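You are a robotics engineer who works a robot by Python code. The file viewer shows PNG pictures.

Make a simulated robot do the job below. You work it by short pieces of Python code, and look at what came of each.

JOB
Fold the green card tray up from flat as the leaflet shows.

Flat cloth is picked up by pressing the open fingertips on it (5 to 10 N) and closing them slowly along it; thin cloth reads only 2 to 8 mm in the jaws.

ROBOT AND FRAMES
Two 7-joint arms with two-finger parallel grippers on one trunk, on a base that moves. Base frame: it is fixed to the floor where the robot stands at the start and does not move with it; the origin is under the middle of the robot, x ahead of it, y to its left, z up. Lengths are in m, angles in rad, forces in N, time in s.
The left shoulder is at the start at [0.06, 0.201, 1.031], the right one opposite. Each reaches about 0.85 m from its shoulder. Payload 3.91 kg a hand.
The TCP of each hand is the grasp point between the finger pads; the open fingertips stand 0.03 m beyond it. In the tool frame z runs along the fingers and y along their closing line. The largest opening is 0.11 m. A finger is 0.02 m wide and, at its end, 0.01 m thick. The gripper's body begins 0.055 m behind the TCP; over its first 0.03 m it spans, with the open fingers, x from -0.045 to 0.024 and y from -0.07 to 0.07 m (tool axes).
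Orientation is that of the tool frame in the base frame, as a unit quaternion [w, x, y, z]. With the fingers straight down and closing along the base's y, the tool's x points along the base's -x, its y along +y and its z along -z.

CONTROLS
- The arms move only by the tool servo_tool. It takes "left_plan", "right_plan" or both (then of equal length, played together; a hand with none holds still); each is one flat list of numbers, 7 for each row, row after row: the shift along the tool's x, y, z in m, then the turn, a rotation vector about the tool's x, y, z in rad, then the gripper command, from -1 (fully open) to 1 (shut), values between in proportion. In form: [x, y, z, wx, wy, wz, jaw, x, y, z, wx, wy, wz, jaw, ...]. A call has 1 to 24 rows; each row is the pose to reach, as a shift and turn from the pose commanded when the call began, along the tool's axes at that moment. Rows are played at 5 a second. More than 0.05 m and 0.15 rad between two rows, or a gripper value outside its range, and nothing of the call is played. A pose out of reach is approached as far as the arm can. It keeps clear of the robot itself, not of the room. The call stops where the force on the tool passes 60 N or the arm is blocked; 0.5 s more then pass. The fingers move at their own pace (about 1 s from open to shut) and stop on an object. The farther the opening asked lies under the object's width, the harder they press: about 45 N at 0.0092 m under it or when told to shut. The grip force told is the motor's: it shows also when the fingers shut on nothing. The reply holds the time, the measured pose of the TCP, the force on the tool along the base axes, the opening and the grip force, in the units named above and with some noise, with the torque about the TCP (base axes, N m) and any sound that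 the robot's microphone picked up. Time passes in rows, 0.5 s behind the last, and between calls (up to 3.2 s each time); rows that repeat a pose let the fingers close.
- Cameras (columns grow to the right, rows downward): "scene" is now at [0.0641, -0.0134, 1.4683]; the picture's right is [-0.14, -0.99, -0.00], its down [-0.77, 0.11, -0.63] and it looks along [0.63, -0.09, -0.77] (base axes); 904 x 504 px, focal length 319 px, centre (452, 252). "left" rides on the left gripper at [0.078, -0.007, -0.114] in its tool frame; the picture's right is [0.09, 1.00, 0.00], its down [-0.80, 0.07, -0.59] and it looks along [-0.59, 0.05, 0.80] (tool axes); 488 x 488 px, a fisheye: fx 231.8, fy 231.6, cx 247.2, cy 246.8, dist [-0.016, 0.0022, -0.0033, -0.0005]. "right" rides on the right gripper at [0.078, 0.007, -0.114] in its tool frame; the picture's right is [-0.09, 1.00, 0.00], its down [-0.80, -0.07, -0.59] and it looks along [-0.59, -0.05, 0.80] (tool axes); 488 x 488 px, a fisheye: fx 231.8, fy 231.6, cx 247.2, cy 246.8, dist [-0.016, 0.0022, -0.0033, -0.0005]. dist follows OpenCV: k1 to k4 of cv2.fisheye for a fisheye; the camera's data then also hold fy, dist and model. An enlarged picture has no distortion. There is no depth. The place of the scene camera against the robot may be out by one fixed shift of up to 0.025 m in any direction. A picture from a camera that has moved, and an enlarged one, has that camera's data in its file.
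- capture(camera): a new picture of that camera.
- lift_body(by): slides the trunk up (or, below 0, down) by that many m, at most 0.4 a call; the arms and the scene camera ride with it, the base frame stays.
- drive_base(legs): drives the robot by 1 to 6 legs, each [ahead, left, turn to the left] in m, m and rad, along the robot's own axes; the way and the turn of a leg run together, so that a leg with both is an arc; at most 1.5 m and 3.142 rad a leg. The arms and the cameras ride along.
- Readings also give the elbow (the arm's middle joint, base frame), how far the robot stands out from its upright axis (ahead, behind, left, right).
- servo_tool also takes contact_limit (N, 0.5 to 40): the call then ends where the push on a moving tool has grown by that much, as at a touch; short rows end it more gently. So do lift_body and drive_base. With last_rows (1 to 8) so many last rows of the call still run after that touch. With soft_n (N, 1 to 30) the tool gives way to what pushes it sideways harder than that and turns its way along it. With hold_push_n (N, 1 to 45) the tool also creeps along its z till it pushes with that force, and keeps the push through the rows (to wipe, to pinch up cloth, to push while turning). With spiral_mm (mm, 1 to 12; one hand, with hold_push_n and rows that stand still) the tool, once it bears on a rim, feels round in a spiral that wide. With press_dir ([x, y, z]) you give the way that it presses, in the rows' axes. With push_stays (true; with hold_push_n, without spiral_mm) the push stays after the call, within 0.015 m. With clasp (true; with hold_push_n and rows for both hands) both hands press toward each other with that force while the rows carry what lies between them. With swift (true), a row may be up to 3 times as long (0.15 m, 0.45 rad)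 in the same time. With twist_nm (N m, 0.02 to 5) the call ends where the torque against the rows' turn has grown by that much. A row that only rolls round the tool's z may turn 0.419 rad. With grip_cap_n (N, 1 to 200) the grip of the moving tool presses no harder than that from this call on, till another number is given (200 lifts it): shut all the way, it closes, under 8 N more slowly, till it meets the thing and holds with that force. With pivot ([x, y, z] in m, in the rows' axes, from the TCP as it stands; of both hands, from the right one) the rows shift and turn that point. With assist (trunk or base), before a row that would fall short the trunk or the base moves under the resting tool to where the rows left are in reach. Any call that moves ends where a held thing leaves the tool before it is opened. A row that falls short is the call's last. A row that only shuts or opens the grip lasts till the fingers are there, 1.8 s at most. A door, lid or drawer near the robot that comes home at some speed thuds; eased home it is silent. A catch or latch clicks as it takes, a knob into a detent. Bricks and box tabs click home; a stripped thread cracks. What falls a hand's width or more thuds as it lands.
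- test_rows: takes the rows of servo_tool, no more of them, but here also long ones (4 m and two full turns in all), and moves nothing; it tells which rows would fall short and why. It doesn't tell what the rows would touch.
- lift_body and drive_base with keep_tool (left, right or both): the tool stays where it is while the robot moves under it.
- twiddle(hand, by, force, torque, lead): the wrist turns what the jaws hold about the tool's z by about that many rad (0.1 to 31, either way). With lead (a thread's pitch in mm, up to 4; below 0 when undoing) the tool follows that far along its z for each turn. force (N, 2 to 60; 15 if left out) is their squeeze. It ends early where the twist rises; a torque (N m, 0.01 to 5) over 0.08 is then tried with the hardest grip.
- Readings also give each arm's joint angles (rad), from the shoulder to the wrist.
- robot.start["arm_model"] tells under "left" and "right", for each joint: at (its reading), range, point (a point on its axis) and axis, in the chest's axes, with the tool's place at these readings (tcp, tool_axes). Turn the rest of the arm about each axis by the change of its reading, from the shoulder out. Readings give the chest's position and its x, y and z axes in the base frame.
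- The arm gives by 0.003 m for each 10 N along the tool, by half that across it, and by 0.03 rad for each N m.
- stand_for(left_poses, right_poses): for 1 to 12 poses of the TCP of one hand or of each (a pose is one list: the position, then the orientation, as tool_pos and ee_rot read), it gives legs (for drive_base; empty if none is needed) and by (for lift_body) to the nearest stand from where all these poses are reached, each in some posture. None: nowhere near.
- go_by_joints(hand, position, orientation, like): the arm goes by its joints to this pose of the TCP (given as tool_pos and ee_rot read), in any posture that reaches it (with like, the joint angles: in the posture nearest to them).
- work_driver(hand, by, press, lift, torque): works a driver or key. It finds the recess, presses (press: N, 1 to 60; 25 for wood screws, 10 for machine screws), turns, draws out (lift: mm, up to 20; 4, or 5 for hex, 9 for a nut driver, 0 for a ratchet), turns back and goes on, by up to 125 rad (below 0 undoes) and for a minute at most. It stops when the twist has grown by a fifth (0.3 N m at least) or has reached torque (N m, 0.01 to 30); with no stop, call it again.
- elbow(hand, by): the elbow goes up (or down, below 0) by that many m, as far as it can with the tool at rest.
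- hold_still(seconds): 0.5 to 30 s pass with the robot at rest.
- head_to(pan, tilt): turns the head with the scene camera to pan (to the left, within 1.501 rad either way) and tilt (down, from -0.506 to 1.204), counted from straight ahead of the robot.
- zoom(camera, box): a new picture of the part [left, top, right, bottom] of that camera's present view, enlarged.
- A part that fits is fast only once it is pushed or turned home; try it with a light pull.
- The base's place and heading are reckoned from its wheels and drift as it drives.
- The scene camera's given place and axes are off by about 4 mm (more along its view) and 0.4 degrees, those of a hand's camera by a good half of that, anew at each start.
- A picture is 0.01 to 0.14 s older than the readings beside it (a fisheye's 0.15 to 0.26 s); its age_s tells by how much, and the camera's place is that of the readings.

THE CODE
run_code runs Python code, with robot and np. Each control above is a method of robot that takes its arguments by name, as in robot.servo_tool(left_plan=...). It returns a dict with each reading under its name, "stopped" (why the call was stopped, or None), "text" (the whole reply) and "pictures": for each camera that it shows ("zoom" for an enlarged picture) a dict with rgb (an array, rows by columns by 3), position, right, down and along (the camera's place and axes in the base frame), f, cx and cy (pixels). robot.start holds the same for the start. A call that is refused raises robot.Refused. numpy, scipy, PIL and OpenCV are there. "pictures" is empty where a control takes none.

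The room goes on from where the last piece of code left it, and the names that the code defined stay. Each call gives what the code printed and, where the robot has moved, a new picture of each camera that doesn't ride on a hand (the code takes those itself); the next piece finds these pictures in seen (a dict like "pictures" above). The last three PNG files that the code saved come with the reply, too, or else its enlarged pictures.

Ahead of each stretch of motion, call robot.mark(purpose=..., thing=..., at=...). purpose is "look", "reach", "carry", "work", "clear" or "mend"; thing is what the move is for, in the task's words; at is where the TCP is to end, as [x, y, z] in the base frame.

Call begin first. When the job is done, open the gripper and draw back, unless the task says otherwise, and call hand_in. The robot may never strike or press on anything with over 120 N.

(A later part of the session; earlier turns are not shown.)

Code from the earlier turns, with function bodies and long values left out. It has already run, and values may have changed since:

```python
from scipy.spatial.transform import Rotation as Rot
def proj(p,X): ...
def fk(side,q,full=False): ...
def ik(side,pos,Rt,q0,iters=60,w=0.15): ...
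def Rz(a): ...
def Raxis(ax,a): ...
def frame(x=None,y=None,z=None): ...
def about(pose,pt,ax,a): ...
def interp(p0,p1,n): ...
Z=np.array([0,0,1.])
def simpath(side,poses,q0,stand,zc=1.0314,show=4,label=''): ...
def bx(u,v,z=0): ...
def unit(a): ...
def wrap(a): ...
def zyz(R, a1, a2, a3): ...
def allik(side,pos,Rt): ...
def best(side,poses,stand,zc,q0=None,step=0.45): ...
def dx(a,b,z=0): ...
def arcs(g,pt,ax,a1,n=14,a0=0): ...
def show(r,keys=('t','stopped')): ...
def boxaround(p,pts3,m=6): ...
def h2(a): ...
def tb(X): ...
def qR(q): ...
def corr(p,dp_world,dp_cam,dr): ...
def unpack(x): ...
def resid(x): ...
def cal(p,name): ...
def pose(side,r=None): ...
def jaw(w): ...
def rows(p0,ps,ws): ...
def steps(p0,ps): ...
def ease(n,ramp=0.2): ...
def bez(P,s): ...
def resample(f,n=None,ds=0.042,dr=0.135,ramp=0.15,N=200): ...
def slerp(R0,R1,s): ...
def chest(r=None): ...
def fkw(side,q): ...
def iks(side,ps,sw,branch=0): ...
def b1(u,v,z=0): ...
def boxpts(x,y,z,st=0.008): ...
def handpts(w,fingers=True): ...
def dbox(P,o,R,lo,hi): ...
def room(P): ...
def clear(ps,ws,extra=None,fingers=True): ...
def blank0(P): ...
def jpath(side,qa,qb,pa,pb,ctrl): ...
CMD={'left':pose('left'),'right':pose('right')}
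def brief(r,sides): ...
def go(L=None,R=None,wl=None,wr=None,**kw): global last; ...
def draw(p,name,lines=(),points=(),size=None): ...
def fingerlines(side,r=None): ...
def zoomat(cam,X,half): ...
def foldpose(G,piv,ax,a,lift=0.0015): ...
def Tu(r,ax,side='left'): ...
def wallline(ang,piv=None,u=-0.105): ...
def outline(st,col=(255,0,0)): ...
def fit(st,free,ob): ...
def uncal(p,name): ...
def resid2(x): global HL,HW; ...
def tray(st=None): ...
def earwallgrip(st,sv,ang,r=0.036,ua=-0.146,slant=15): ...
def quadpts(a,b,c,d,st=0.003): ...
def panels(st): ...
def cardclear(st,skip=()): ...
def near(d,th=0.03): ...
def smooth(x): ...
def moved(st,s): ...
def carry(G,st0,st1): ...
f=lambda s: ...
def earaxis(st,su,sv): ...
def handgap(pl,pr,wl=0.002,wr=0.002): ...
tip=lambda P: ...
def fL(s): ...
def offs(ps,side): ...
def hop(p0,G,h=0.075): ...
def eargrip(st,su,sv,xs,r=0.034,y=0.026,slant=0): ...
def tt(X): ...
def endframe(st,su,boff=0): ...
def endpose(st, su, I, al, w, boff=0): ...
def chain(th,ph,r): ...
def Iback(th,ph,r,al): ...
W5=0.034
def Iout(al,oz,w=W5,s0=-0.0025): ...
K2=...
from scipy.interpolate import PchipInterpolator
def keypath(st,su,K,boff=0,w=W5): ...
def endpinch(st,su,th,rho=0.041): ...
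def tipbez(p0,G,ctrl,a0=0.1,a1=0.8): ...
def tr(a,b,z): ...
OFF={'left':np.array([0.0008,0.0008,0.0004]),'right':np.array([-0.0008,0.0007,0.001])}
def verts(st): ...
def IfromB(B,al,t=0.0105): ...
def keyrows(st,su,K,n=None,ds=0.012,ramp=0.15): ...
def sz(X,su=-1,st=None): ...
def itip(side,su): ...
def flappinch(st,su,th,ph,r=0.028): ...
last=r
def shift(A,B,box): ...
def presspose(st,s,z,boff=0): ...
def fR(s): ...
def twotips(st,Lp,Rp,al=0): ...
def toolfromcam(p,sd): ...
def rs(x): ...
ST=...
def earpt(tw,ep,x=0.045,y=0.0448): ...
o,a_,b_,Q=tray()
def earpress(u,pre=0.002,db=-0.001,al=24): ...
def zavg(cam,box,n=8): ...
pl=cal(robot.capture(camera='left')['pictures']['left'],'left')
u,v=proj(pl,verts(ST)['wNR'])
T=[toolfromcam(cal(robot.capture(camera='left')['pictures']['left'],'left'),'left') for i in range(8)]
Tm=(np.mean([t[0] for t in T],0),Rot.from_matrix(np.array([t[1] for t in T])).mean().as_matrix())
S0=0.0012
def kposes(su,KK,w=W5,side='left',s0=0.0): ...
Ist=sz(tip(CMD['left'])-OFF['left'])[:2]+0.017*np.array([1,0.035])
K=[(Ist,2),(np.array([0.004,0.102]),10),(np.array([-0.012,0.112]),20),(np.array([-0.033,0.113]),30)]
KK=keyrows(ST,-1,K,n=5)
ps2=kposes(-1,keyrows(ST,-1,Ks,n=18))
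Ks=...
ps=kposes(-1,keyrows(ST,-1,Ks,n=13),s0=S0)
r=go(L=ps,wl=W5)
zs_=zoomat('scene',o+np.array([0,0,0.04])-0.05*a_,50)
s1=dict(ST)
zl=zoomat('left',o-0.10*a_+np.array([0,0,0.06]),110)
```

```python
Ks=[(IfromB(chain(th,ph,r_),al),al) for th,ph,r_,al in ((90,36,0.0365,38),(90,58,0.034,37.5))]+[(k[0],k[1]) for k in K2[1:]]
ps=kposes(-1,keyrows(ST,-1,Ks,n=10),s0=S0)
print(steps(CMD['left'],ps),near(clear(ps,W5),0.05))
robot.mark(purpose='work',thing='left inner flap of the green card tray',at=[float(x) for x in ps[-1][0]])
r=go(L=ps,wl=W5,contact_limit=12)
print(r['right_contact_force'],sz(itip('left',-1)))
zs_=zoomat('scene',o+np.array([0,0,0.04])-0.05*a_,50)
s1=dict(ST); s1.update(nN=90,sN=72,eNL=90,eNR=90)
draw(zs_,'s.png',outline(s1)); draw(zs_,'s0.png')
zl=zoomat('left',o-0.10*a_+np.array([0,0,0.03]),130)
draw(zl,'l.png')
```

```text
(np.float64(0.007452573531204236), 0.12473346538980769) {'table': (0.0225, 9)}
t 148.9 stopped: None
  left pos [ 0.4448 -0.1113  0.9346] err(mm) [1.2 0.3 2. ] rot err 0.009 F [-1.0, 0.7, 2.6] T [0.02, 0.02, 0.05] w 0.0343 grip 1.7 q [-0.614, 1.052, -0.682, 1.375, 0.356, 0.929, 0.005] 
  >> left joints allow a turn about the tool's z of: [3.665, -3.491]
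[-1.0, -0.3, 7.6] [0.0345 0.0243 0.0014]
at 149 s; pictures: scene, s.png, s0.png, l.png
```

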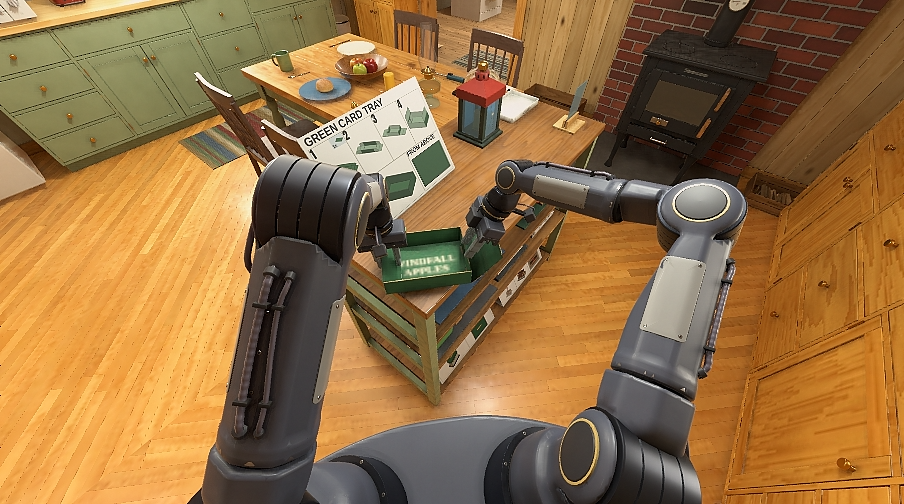

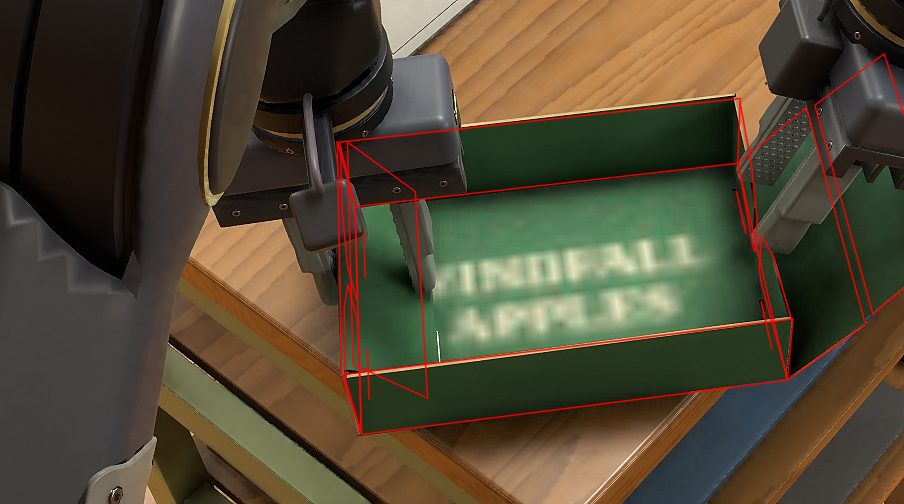

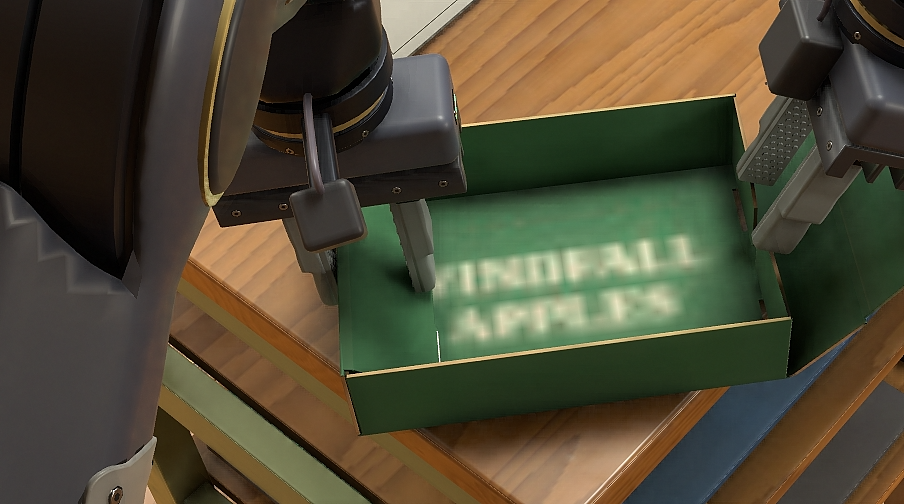

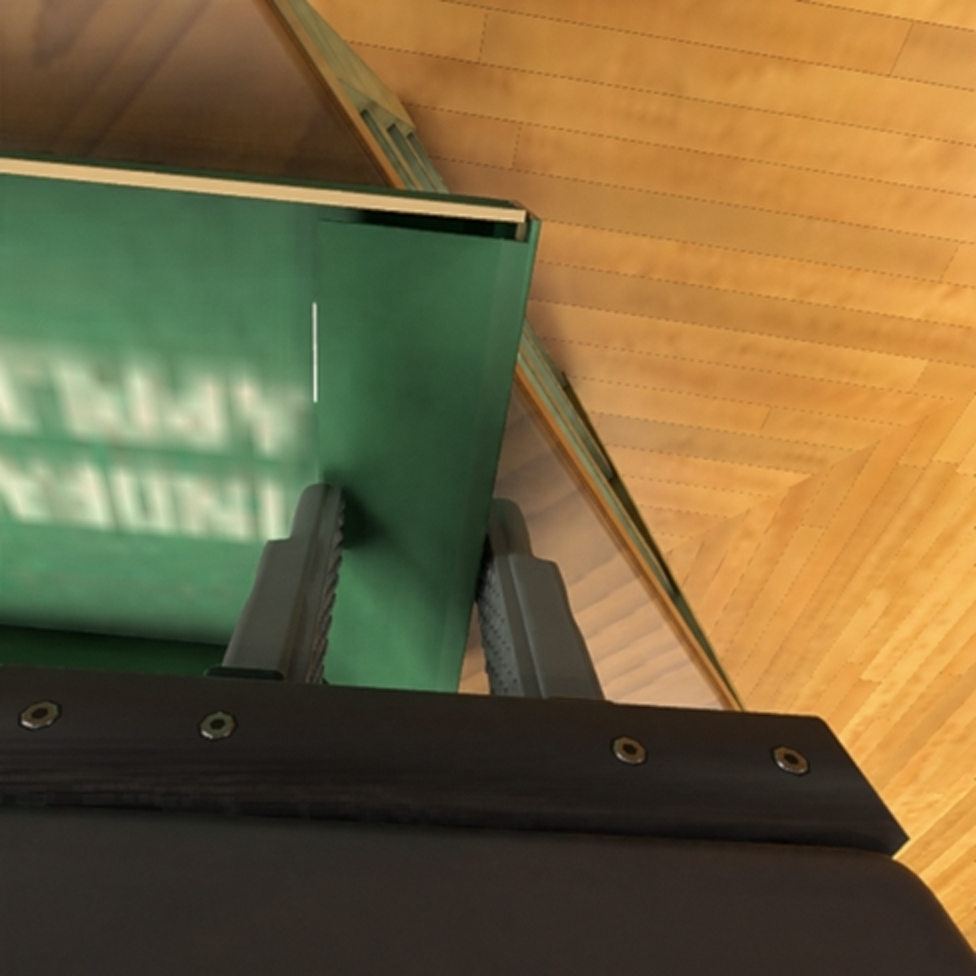

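```python
def closerows(su,side,Os=-0.001,wend=0.006,a0=3,z0=0.021,z1=0.012,w0=0.034):
    ws=list(np.linspace(w0,wend,8)[1:]); ps=[]
    for i,w in enumerate(ws):
        u=(i+1)/len(ws); al=a0*(1-u); we=max(w,0.0086)
        ps.append(endpose(ST,su,Iout(al,z0+(z1-z0)*u,we,Os),al,we))
    return offs(ps,side),ws
ps,ws=closerows(-1,'left'); ps+= [ps[-1]]*2; ws+=[ws[-1]]*2
print(steps(CMD['left'],ps),near(clear(ps,ws),0.05),np.round(ws,4))
robot.mark(purpose='work',thing='left inner flap of the green card tray',at=[float(x) for x in ps[-1][0]])
r=go(L=ps,wl=ws)
print(r['right_contact_force'],sz(itip('left',-1)))
zs_=zoomat('scene',o+np.array([0,0,0.04])-0.05*a_,50)
draw(zs_,'s0.png')
zl=zoomat('left',o-0.10*a_-0.03*b_+np.array([0,0,0.03]),80)
draw(zl,'l.png')
zr=zoomat('right',o-0.10*a_+np.array([0,0,0.01]),60)
draw(zr,'h.png')
```

```text
(np.float64(0.00229940469647105), 0.007479982508547142) {'table': (0.015, 6)} [0.03  0.026 0.022 0.018 0.014 0.01  0.006 0.006 0.006]
t 151.4 stopped: None
  left pos [ 0.4331 -0.1081  0.924 ] err(mm) [-0.4 -0.4  0.3] rot err 0.005 F [0.5, 0.7, 2.0] T [0.01, -0.01, 0.06] w 0.0071 grip 3.0 q [-0.62, 1.073, -0.7, 1.384, 0.332, 0.908, 0.009] 
  >> left joints allow a turn about the tool's z of: [3.665, -3.491] | heard: click, click
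[0.4, -0.3, 8.2] [0.0074 0.0129 0.0001]
at 151 s; pictures: scene, s0.png, l.png, h.png
```

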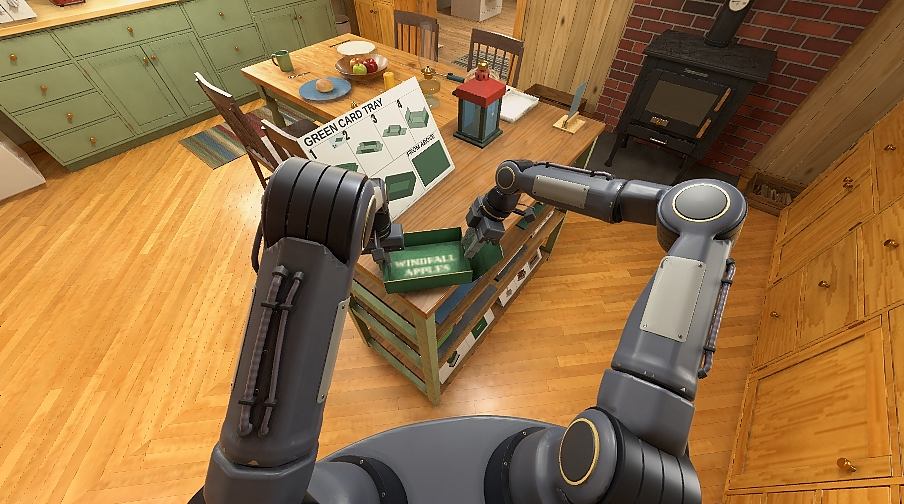

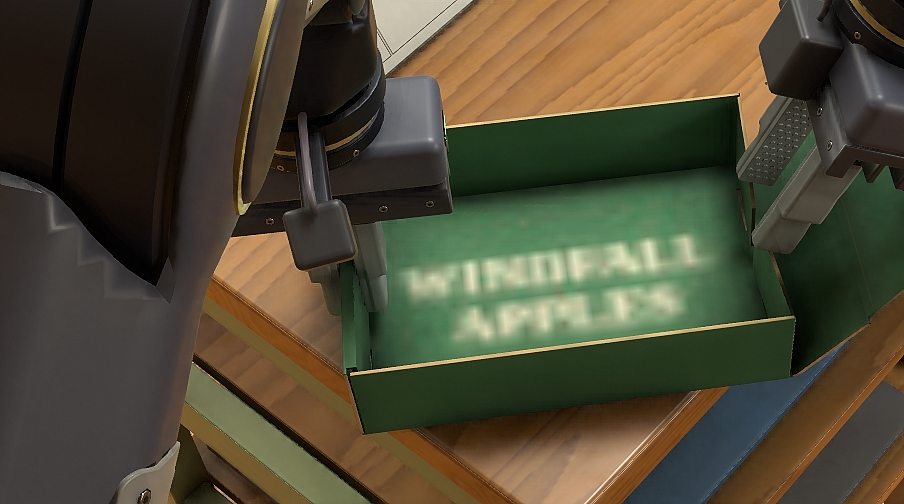

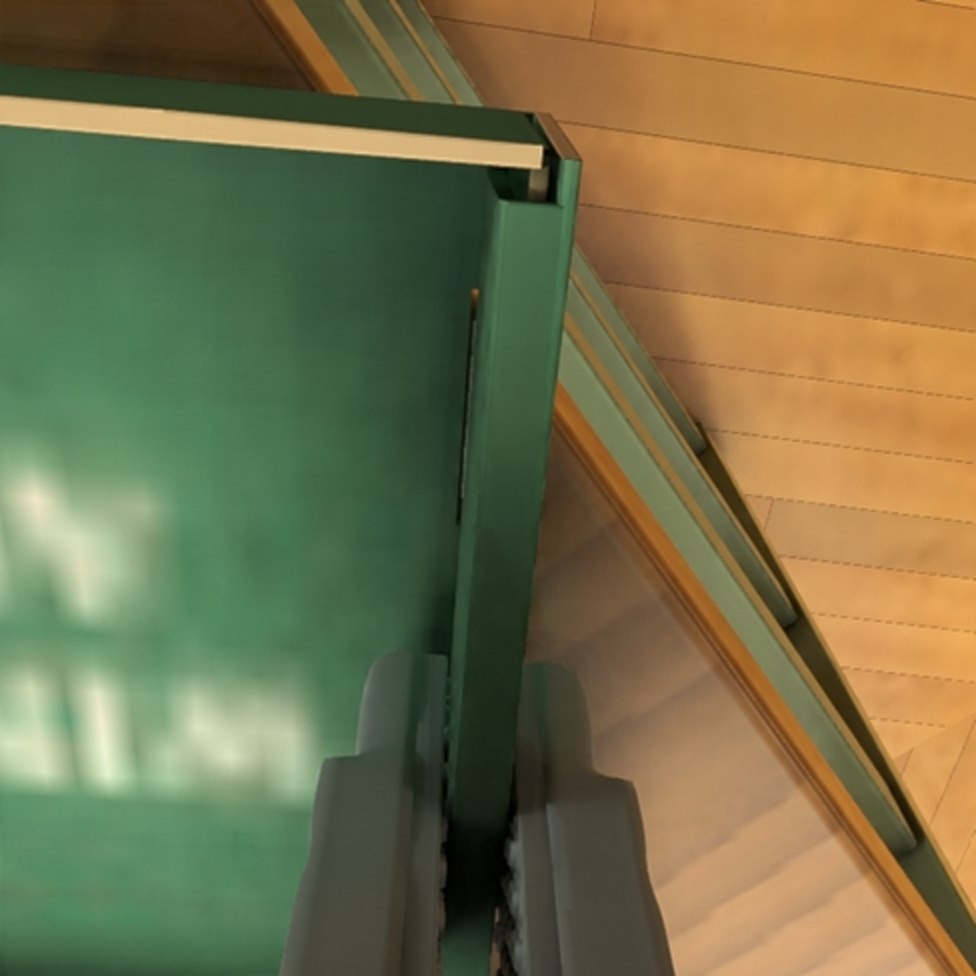

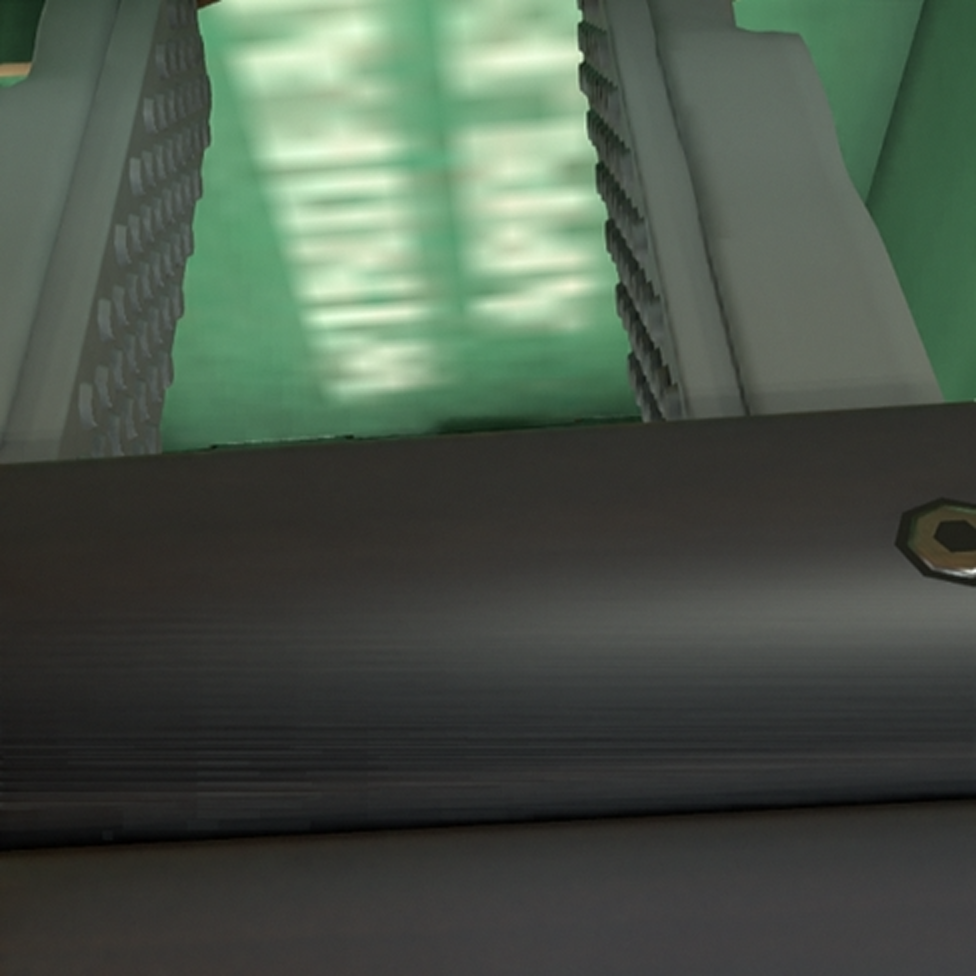

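```python
print(sz(tip(CMD['right'])-OFF['right'],1))
ST.update(nN=90,sN=90,eNL=90,eNR=90)
# refit the tray's place
zs_=zoomat('scene',o+np.array([0,0,0.04]),50); draw(zs_,'s.png',outline(ST)); draw(zs_,'s0.png')
def rolled(C,al,psi,su=1):
    c,si,b=endframe(ST,su); a=np.radians(al); t=si*np.sin(a)-Z*np.cos(a); R=frame(x=-b,z=t)@Rz(np.radians(psi))
    return (c+C[0]*si+C[1]*Z-0.0295*t,R)
print(Rot.from_matrix(rolled((0,0),24,-90)[1].T@CMD['right'][1]).magnitude())
C0=sz(tip(CMD['right'])-OFF['right'],1)[:2]
X=np.array([[*C0,24,-90],[C0[0]-0.002,0.060,24,-88],[-0.016,0.087,26,-72],[-0.048,0.108,32,-50],[-0.086,0.100,41,-26],[-0.102,0.070,48,-6],[-0.097,0.056,50,0]])
d=np.r_[0,np.cumsum(np.linalg.norm(np.diff(X[:,:2],axis=0),axis=1))]; F=PchipInterpolator(d/d[-1],X)
ps,S=resample(lambda s:rolled(F(s)[:2],F(s)[2],F(s)[3]),ds=0.014,dr=0.138); ps=offs(ps,'right')
s1=dict(ST); s1.update(wL=84,wR=84,eFL=80,eFR=80)
print(len(ps),steps(CMD['right'],ps),near(clear(ps[1:],W5,cardclear(s1)),0.03))
print(robot.test_rows(right_plan=rows(CMD['right'],ps,W5))['text'][:600])
psR=ps
```

```text
[0.0012 0.0425 0.    ]
1.1470228323658163e-15
15 (np.float64(0.014502930843729852), 0.14299110003596055) {'eFL': (0.009, 0), 'eFR': (0.0093, 0), 'nF': (0.0298, 0), 'fF': (0.0068, 13)}
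every row is in reach
at 151 s; pictures: scene, s.png, s0.png
```

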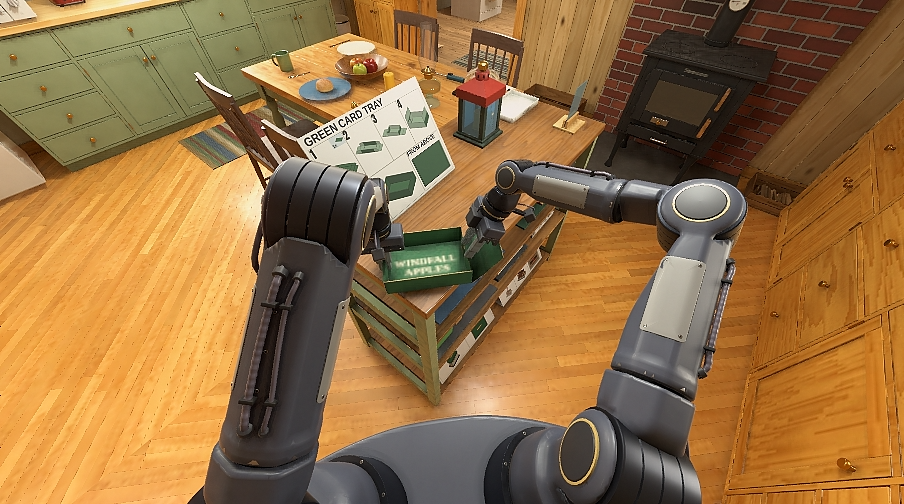

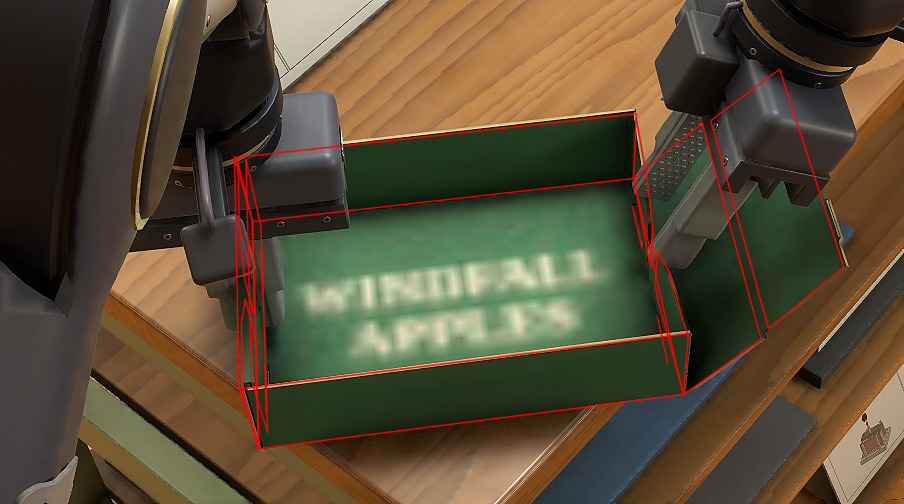

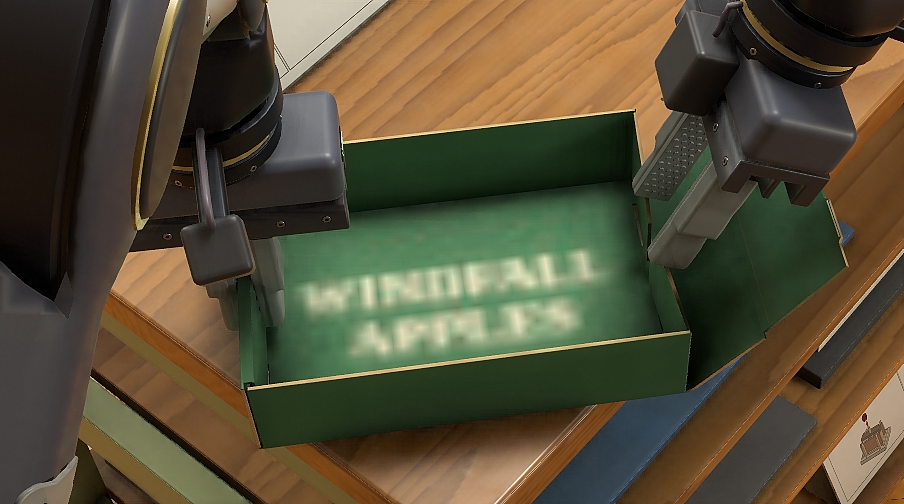

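```python
ps=[CMD['right']]+psR
robot.mark(purpose='reach',thing='right inner flap of the green card tray',at=[float(x) for x in ps[-1][0]])
r=go(L=[CMD['left']]*len(ps),R=ps,wl=0.0027,wr=0.0352)
s1=dict(ST); s1.update(wL=85,wR=85,eFL=80,eFR=80)
zs_=zoomat('scene',o+np.array([0,0,0.04])+0.03*a_,50); draw(zs_,'s.png',outline(s1)); draw(zs_,'s0.png')
zr=zoomat('right',o+0.11*a_+np.array([0,0,0.04]),110)
draw(zr,'h.png',outline(s1))
```

```text
t 156.3 stopped: None
  left pos [ 0.4331 -0.1079  0.9239] err(mm) [-0.4 -0.2  0.2] rot err 0.006 F [0.2, -0.8, 3.4] T [0.13, -0.06, 0.01] w 0.0060 grip 18.8 q [-0.62, 1.073, -0.702, 1.386, 0.332, 0.908, 0.009]
  right pos [ 0.7371 -0.2236  0.9561] err(mm) [-0.5 -0.3 -1. ] rot err 0.005 F [0.3, 0.2, 0.2] T [0.02, 0.01, 0.01] w 0.0350 grip 0.0 q [0.723, 1.026, 0.728, 1.22, -0.108, 1.189, -0.211] 
  >> left joints allow a turn about the tool's z of: [3.665, -3.491] | right joints allow a turn about the tool's z of: [3.665, -3.316]
at 156 s; pictures: scene, s.png, s0.png, h.png
```

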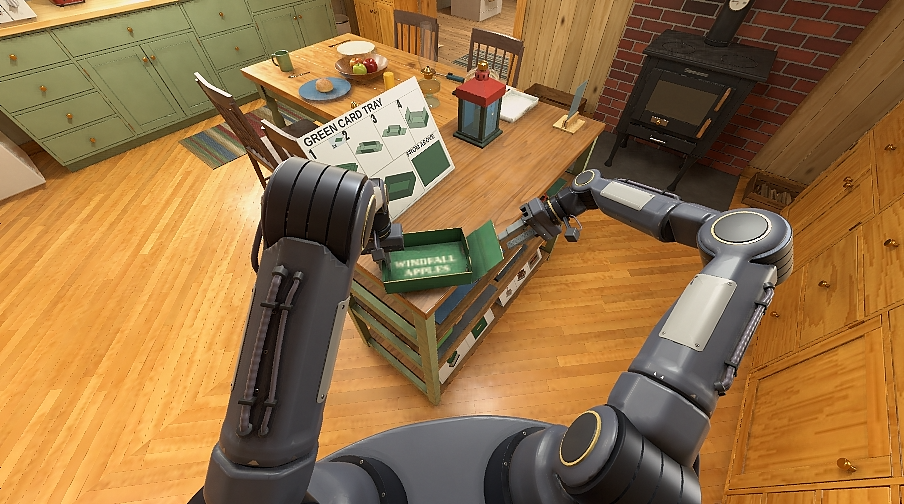

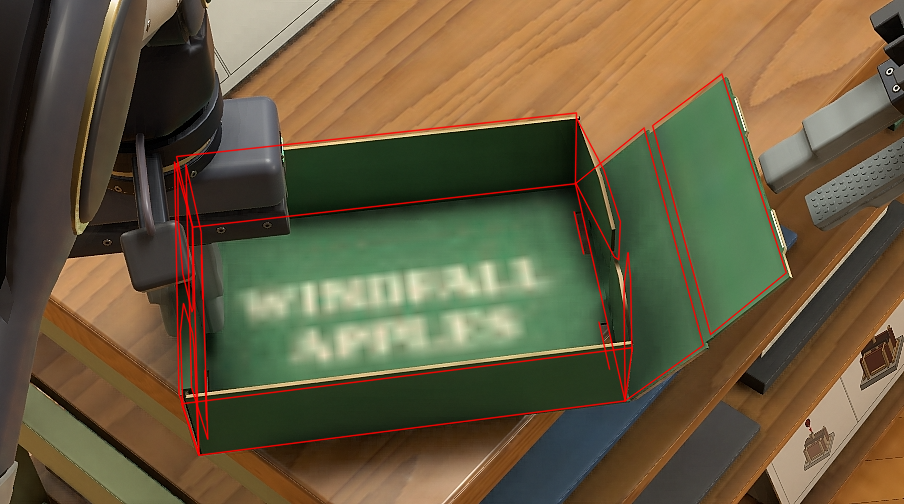

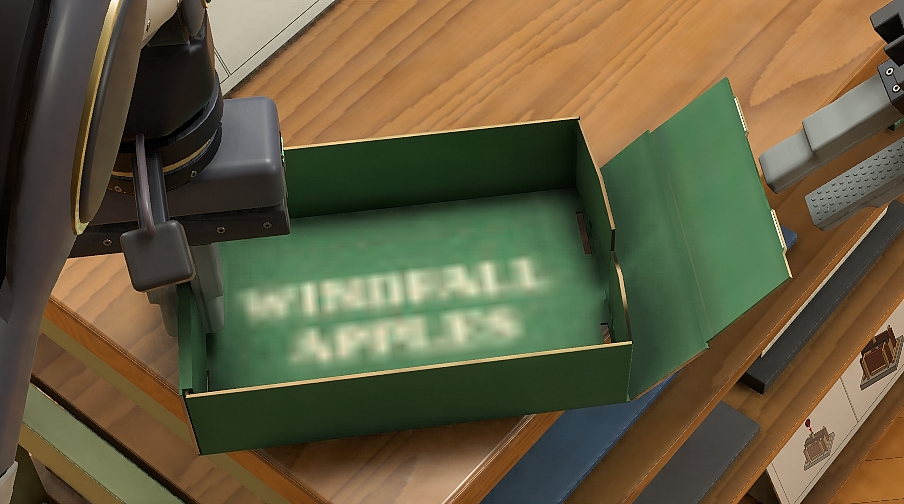

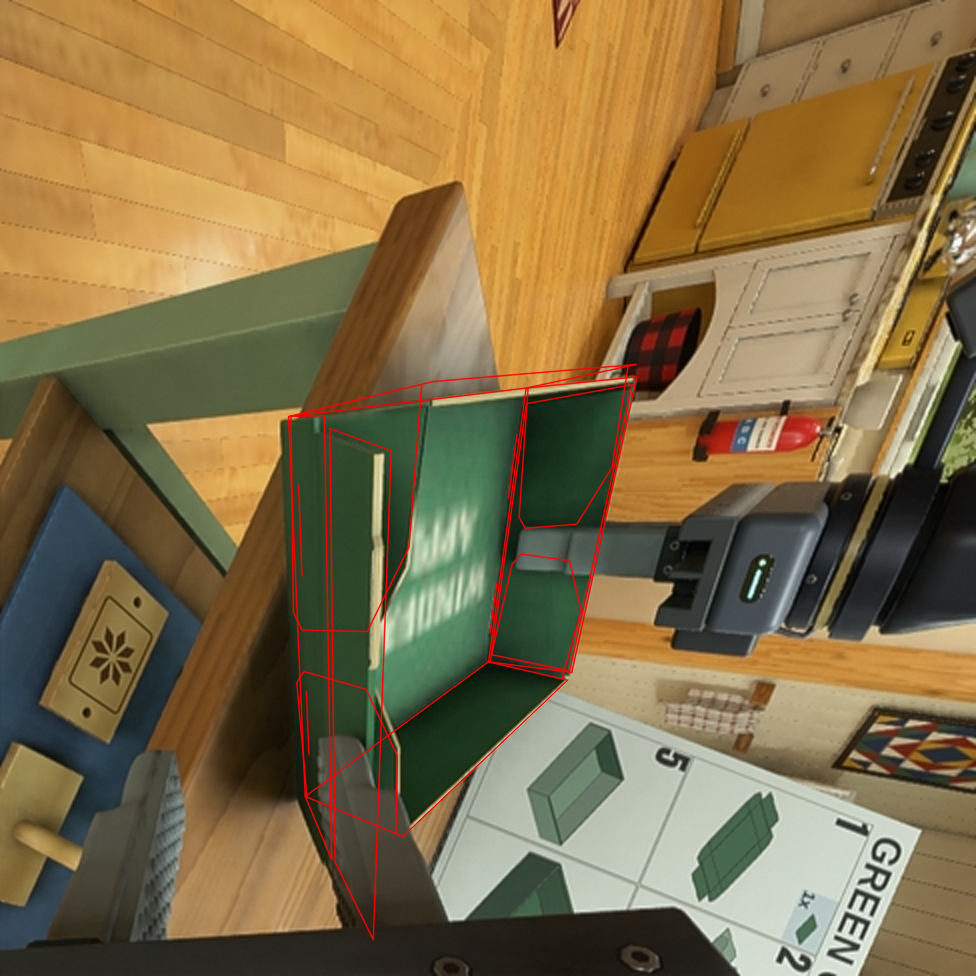

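```python
SF=-0.0012
I0=np.array([-0.097,0.056])+0.017*np.array([np.cos(np.radians(50)),np.sin(np.radians(50))])-[SF,0]
Ks=[(I0,50)]+[(IfromB(chain(th,ph,r_),al),al) for th,ph,r_,al in ((51,0,0.037,49),(60,0,0.037,45),(70,0,0.0375,42),(80,0,0.038,39.5),(90,3,0.038,38),(90,20,0.038,38),(90,36,0.0365,38))]
for k in Ks: print(np.round(k[0],4),k[1])
ps=kposes(1,keyrows(ST,1,Ks,n=12),side='right',s0=SF)
print(steps(CMD['right'],ps),near(clear(ps,W5),0.05),min(handgap(CMD['left'],p,0.008,W5) for p in ps))
robot.mark(purpose='work',thing='right end wall and inner flap of the green card tray',at=[float(x) for x in ps[-1][0]])
r=go(R=ps,wr=0.0352)
print(r['left_contact_force'],sz(itip('right',1),1))
s1=dict(ST); s1.update(nF=90,sF=18,eFL=90,eFR=90)
zs_=zoomat('scene',o+np.array([0,0,0.04])+0.03*a_,50); draw(zs_,'s.png',outline(s1)); draw(zs_,'s0.png')
zr=zoomat('right',o+0.10*a_+np.array([0,0,0.05]),110)
draw(zr,'h.png',outline(s1))
```

```text
[-0.0849  0.069 ] 50
[-0.0682  0.0649] 49
[-0.0566  0.0741] 45
[-0.0422  0.0823] 42
[-0.0266  0.0877] 39.5
[-0.0079  0.0898] 38
[0.004 0.088] 38
[0.0135 0.082 ] 38
(np.float64(0.012133325435960615), 0.050526969568544876) {} 0.11555900729433621
t 158.9 stopped: None
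  right pos [ 0.6441 -0.1871  0.9766] err(mm) [ 0.3  0.6 -0.3] rot err 0.004 F [1.2, -0.1, 0.0] T [0.03, 0.03, -0.01] w 0.0346 grip 0.0 q [0.459, 0.911, 0.641, 1.389, -0.216, 0.977, 0.082] 
  >> right joints allow a turn about the tool's z of: [3.491, -3.491]
[-1.0, 0.6, 2.0] [0.0126 0.0824 0.0012]
at 159 s; pictures: scene, s.png, s0.png, h.png
```

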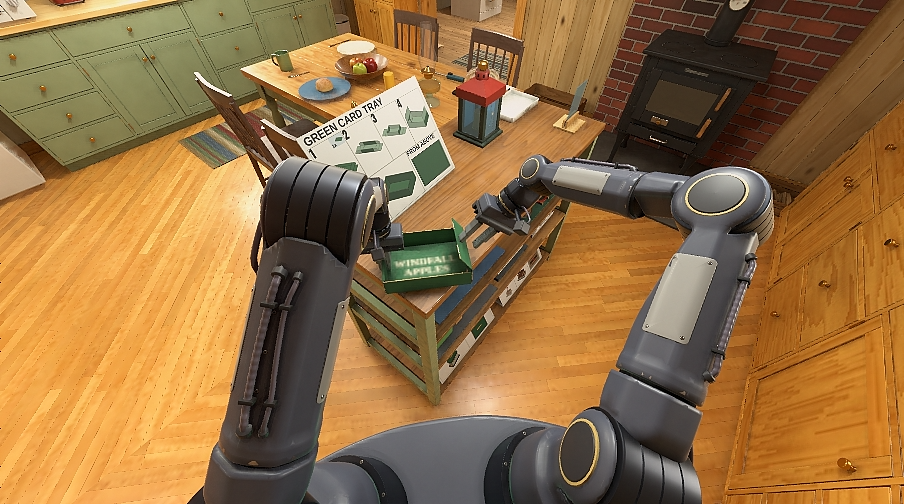

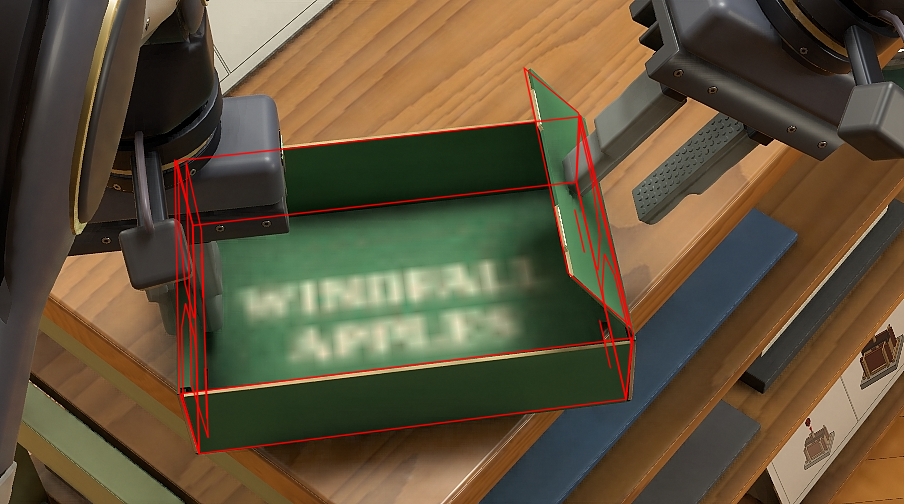

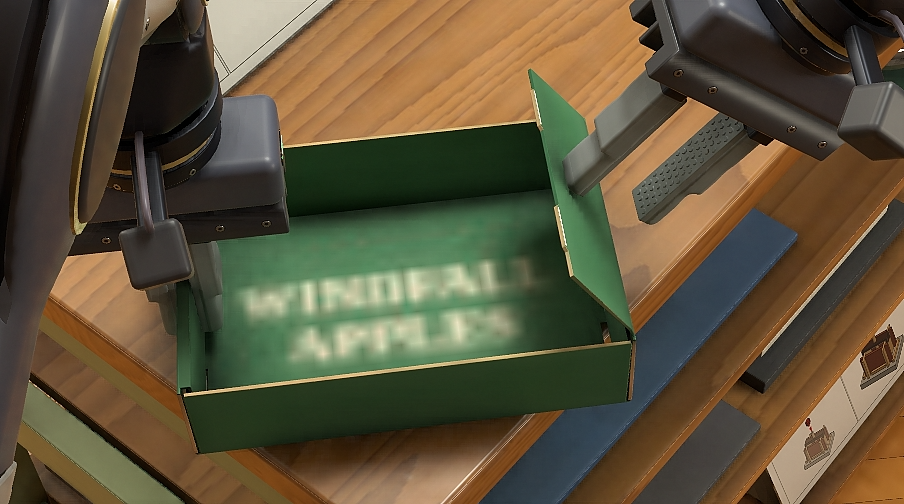

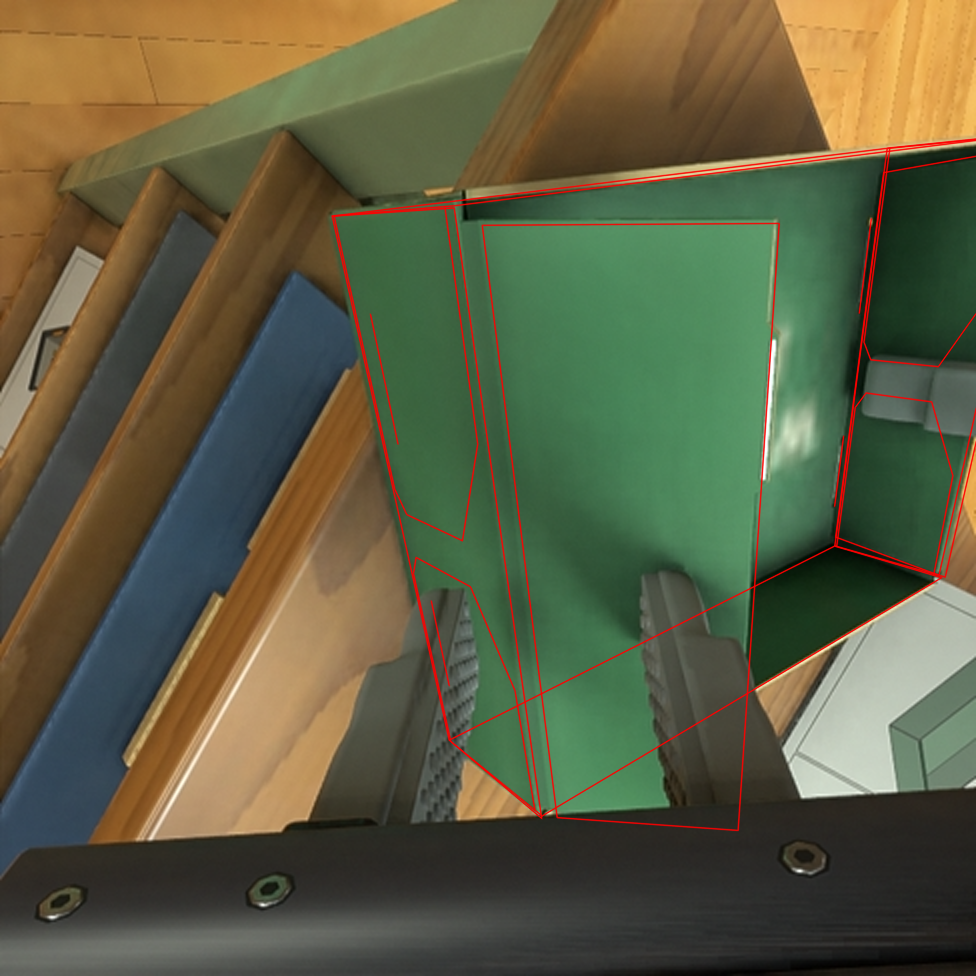

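```python
Ks=[(IfromB(chain(90,36,0.0365),38)+[SF,0],38),(IfromB(chain(90,58,0.034),37.5)+[SF/2,0],37.5)]+[(k[0],k[1]) for k in K2[1:]]
ps=kposes(1,keyrows(ST,1,Ks,n=10),side='right',s0=0.0)
pc,wc=closerows(1,'right',Os=-0.0018); pc+=[pc[-1]]*2; wc+=[wc[-1]]*2
print(steps(CMD['right'],ps),near(clear(ps,W5),0.05),min(handgap(CMD['left'],p,0.008,W5) for p in ps+pc))
robot.mark(purpose='work',thing='right inner flap of the green card tray',at=[float(x) for x in pc[-1][0]])
r=go(R=ps,wr=0.0352,contact_limit=12)
print(r['left_contact_force'],sz(itip('right',1),1))
zr0=zoomat('right',o+0.10*a_+np.array([0,0,0.03]),130); draw(zr0,'h0.png')
if r['stopped'] is None and np.linalg.norm(r['right_contact_force'])<6:
    r=go(R=pc,wr=wc)
    print(r['left_contact_force'],sz(itip('right',1),1))
zs_=zoomat('scene',o+np.array([0,0,0.04]),50); draw(zs_,'s0.png')
zr=zoomat('right',o+0.10*a_-0.03*b_+np.array([0,0,0.03]),80); draw(zr,'h.png')
```

```text
(np.float64(0.007526490952955637), 0.1281618410440065) {'table': (0.0224, 9)} 0.055799515373623924
t 161.0 stopped: stopped in row 7 (right hand): the force on the tool changed by as much as was asked; the commanded pose now lies on the row's line, as far along as the tool got
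  right pos [ 0.6287 -0.1813  0.9562] err(mm) [0. 0. 0.] rot err 0.000 F [0.4, 0.0, 1.0] T [0.01, -0.02, -0.01] w 0.0350 grip 0.6 q [0.284, 0.901, 0.497, 1.405, -0.328, 0.929, 0.227] 
  >> right joints allow a turn about the tool's z of: [3.491, -3.665] | stopped in row 7 (right hand): the force on the tool changed by as much as was asked; the commanded pose now lies on the row's line, as far along as the tool got
[-0.9, -0.2, 0.6] [0.0263 0.0563 0.001 ]
at 161 s; pictures: scene, h0.png, s0.png, h.png
```

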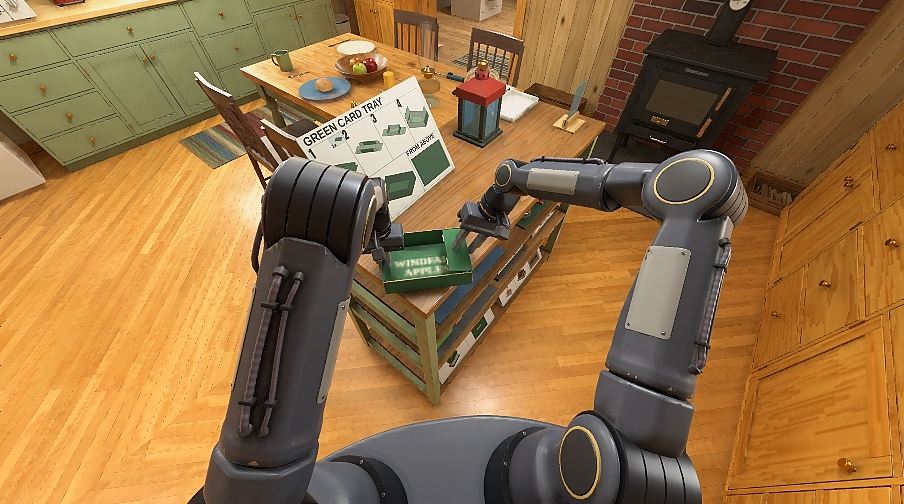

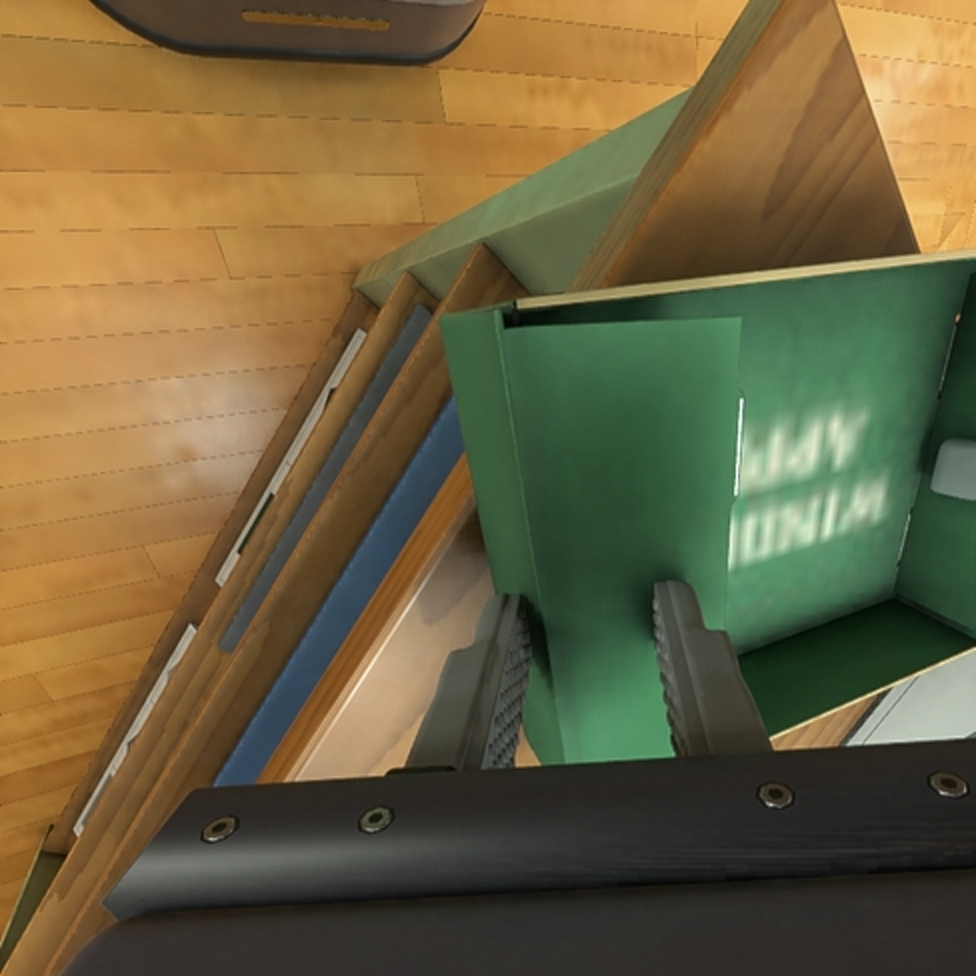

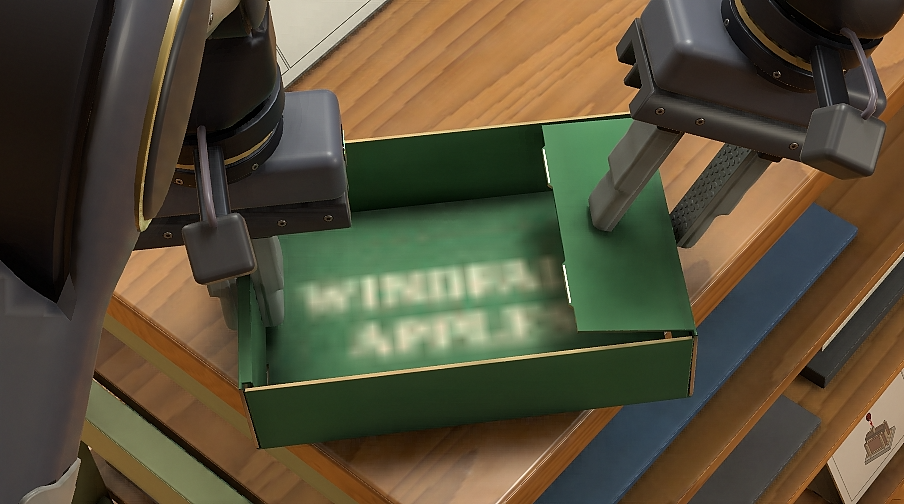

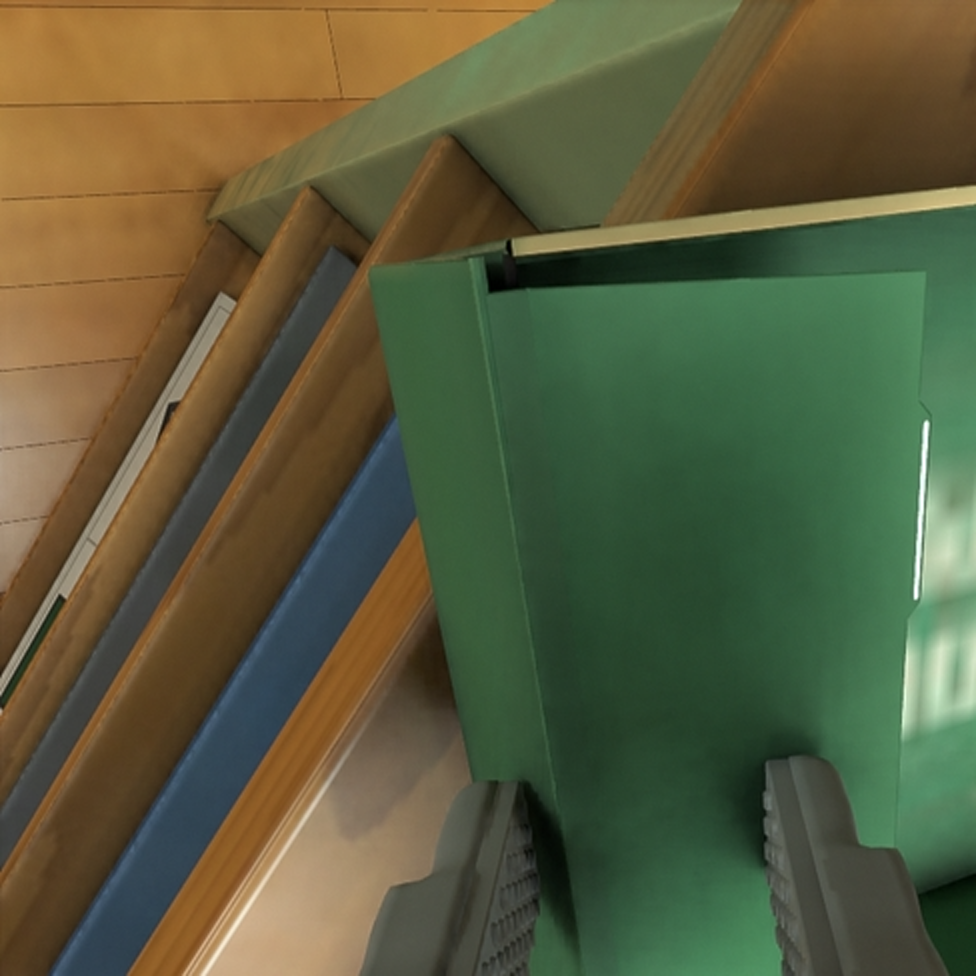

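```python
c,si,b=endframe(ST,1)
def IO(P,w,su=1):
    c,si,b=endframe(ST,su); yy=P[1][:,1]*np.sign(P[1][:,1]@si); t=P[0]+0.0295*P[1][:,2]
    return np.round(sz(t+yy*w/2,su),4),np.round(sz(t-yy*w/2,su),4),round(np.degrees(np.arcsin(P[1][:,2]@si)),1)
print('now',IO(pose('right'),0.035))
for i,p in enumerate(ps): print(i+1,IO((p[0]-OFF['right'],p[1]),0.035))
print(last['text'])
s1=dict(ST); s1.update(nF=90,sF=47,eFL=90,eFR=90)
zl=zoomat('left',o+0.10*a_+np.array([0,0,0.03]),60); draw(zl,'l.png')
zs_=zoomat('scene',o+np.array([0,0,0.04])+0.09*a_,42); draw(zs_,'s.png',outline(s1)+fingerlines('right'))
zr=zoomat('right',o+0.10*a_-0.03*b_+np.array([0,0,0.03]),80); draw(zr,'h.png',outline(s1)+fingerlines('right'))
```

```text
now (array([0.0263, 0.0563, 0.001 ]), array([-0.0049,  0.0404,  0.0009]), np.float64(27.1))
1 (array([ 0.0155,  0.0797, -0.    ]), array([-0.0121,  0.0581,  0.    ]), np.float64(37.9))
2 (array([0.0203, 0.0738, 0.    ]), array([-0.0074,  0.0524,  0.    ]), np.float64(37.7))
3 (array([ 0.024 ,  0.0672, -0.    ]), array([-0.0038,  0.046 , -0.    ]), np.float64(37.3))
4 (array([0.0266, 0.0606, 0.    ]), array([-0.0026,  0.0413, -0.    ]), np.float64(33.4))
5 (array([0.0285, 0.054 , 0.    ]), array([-0.003 ,  0.0386,  0.    ]), np.float64(26.1))
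6 (array([ 0.0298,  0.0469, -0.    ]), array([-0.003 ,  0.0345, -0.    ]), np.float64(20.8))
7 (array([ 0.0307,  0.0397, -0.    ]), array([-0.003 ,  0.0302,  0.    ]), np.float64(15.8))
8 (array([0.0314, 0.0326, 0.    ]), array([-0.003,  0.026, -0.   ]), np.float64(10.8))
9 (array([ 0.0318,  0.0254, -0.    ]), array([-0.003 ,  0.0219,  0.    ]), np.float64(5.7))
10 (array([ 0.032 ,  0.0218, -0.    ]), array([-0.003,  0.02 , -0.   ]), np.float64(3.0))
t: 161.0
left_tool_pos: [0.4328, -0.1079, 0.924]
left_ee_rot: [0.0, -0.566, 0.824, 0.004]
left_contact_force: [-0.9, -0.2, 0.6]
left_wrist_torque: [-0.02, 0.08, 0.0]
left_width: 0.006
left_finger_force: 17.9
left_joint angles: [-0.625, 1.072, -0.705, 1.386, 0.328, 0.913, 0.014]
left_elbow: [0.3421, -0.3427, 1.3223]
right_tool_pos: [0.6287, -0.1813, 0.9562]
right_ee_rot: [-0.134, -0.551, 0.801, 0.192]
right_contact_force: [0.4, 0.0, 1.0]
right_wrist_torque: [0.01, -0.02, -0.01]
right_width: 0.035
right_finger_force: 0.6
right_joint angles: [0.284, 0.901, 0.497, 1.405, -0.328, 0.929, 0.227]
right_elbow: [0.7511, -0.4922, 1.2792]
right joints allow a turn about the tool's z of: [3.491, -3.665]
trunk travel left (down, up): [-0.553, 0.037]
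robot x, y, heading: [0.3166, -0.6547, 1.187]
stands out: [0.609, 0.287, 0.297, 0.424]
chest position: [0.3182, -0.6543, 1.1107]
chest axes: [[0.3725, 0.928, -0.0027], [-0.928, 0.3725, 0.0007], [0.0017, 0.0022, 1.0]]
head pan, tilt: [-0.14, 0.883]
stopped in row 7 (right hand): the force on the tool changed by as much as was asked; the commanded pose now lies on the row's line, as far along as the tool got
at 161 s; pictures: l.png, s.png, h.png
```

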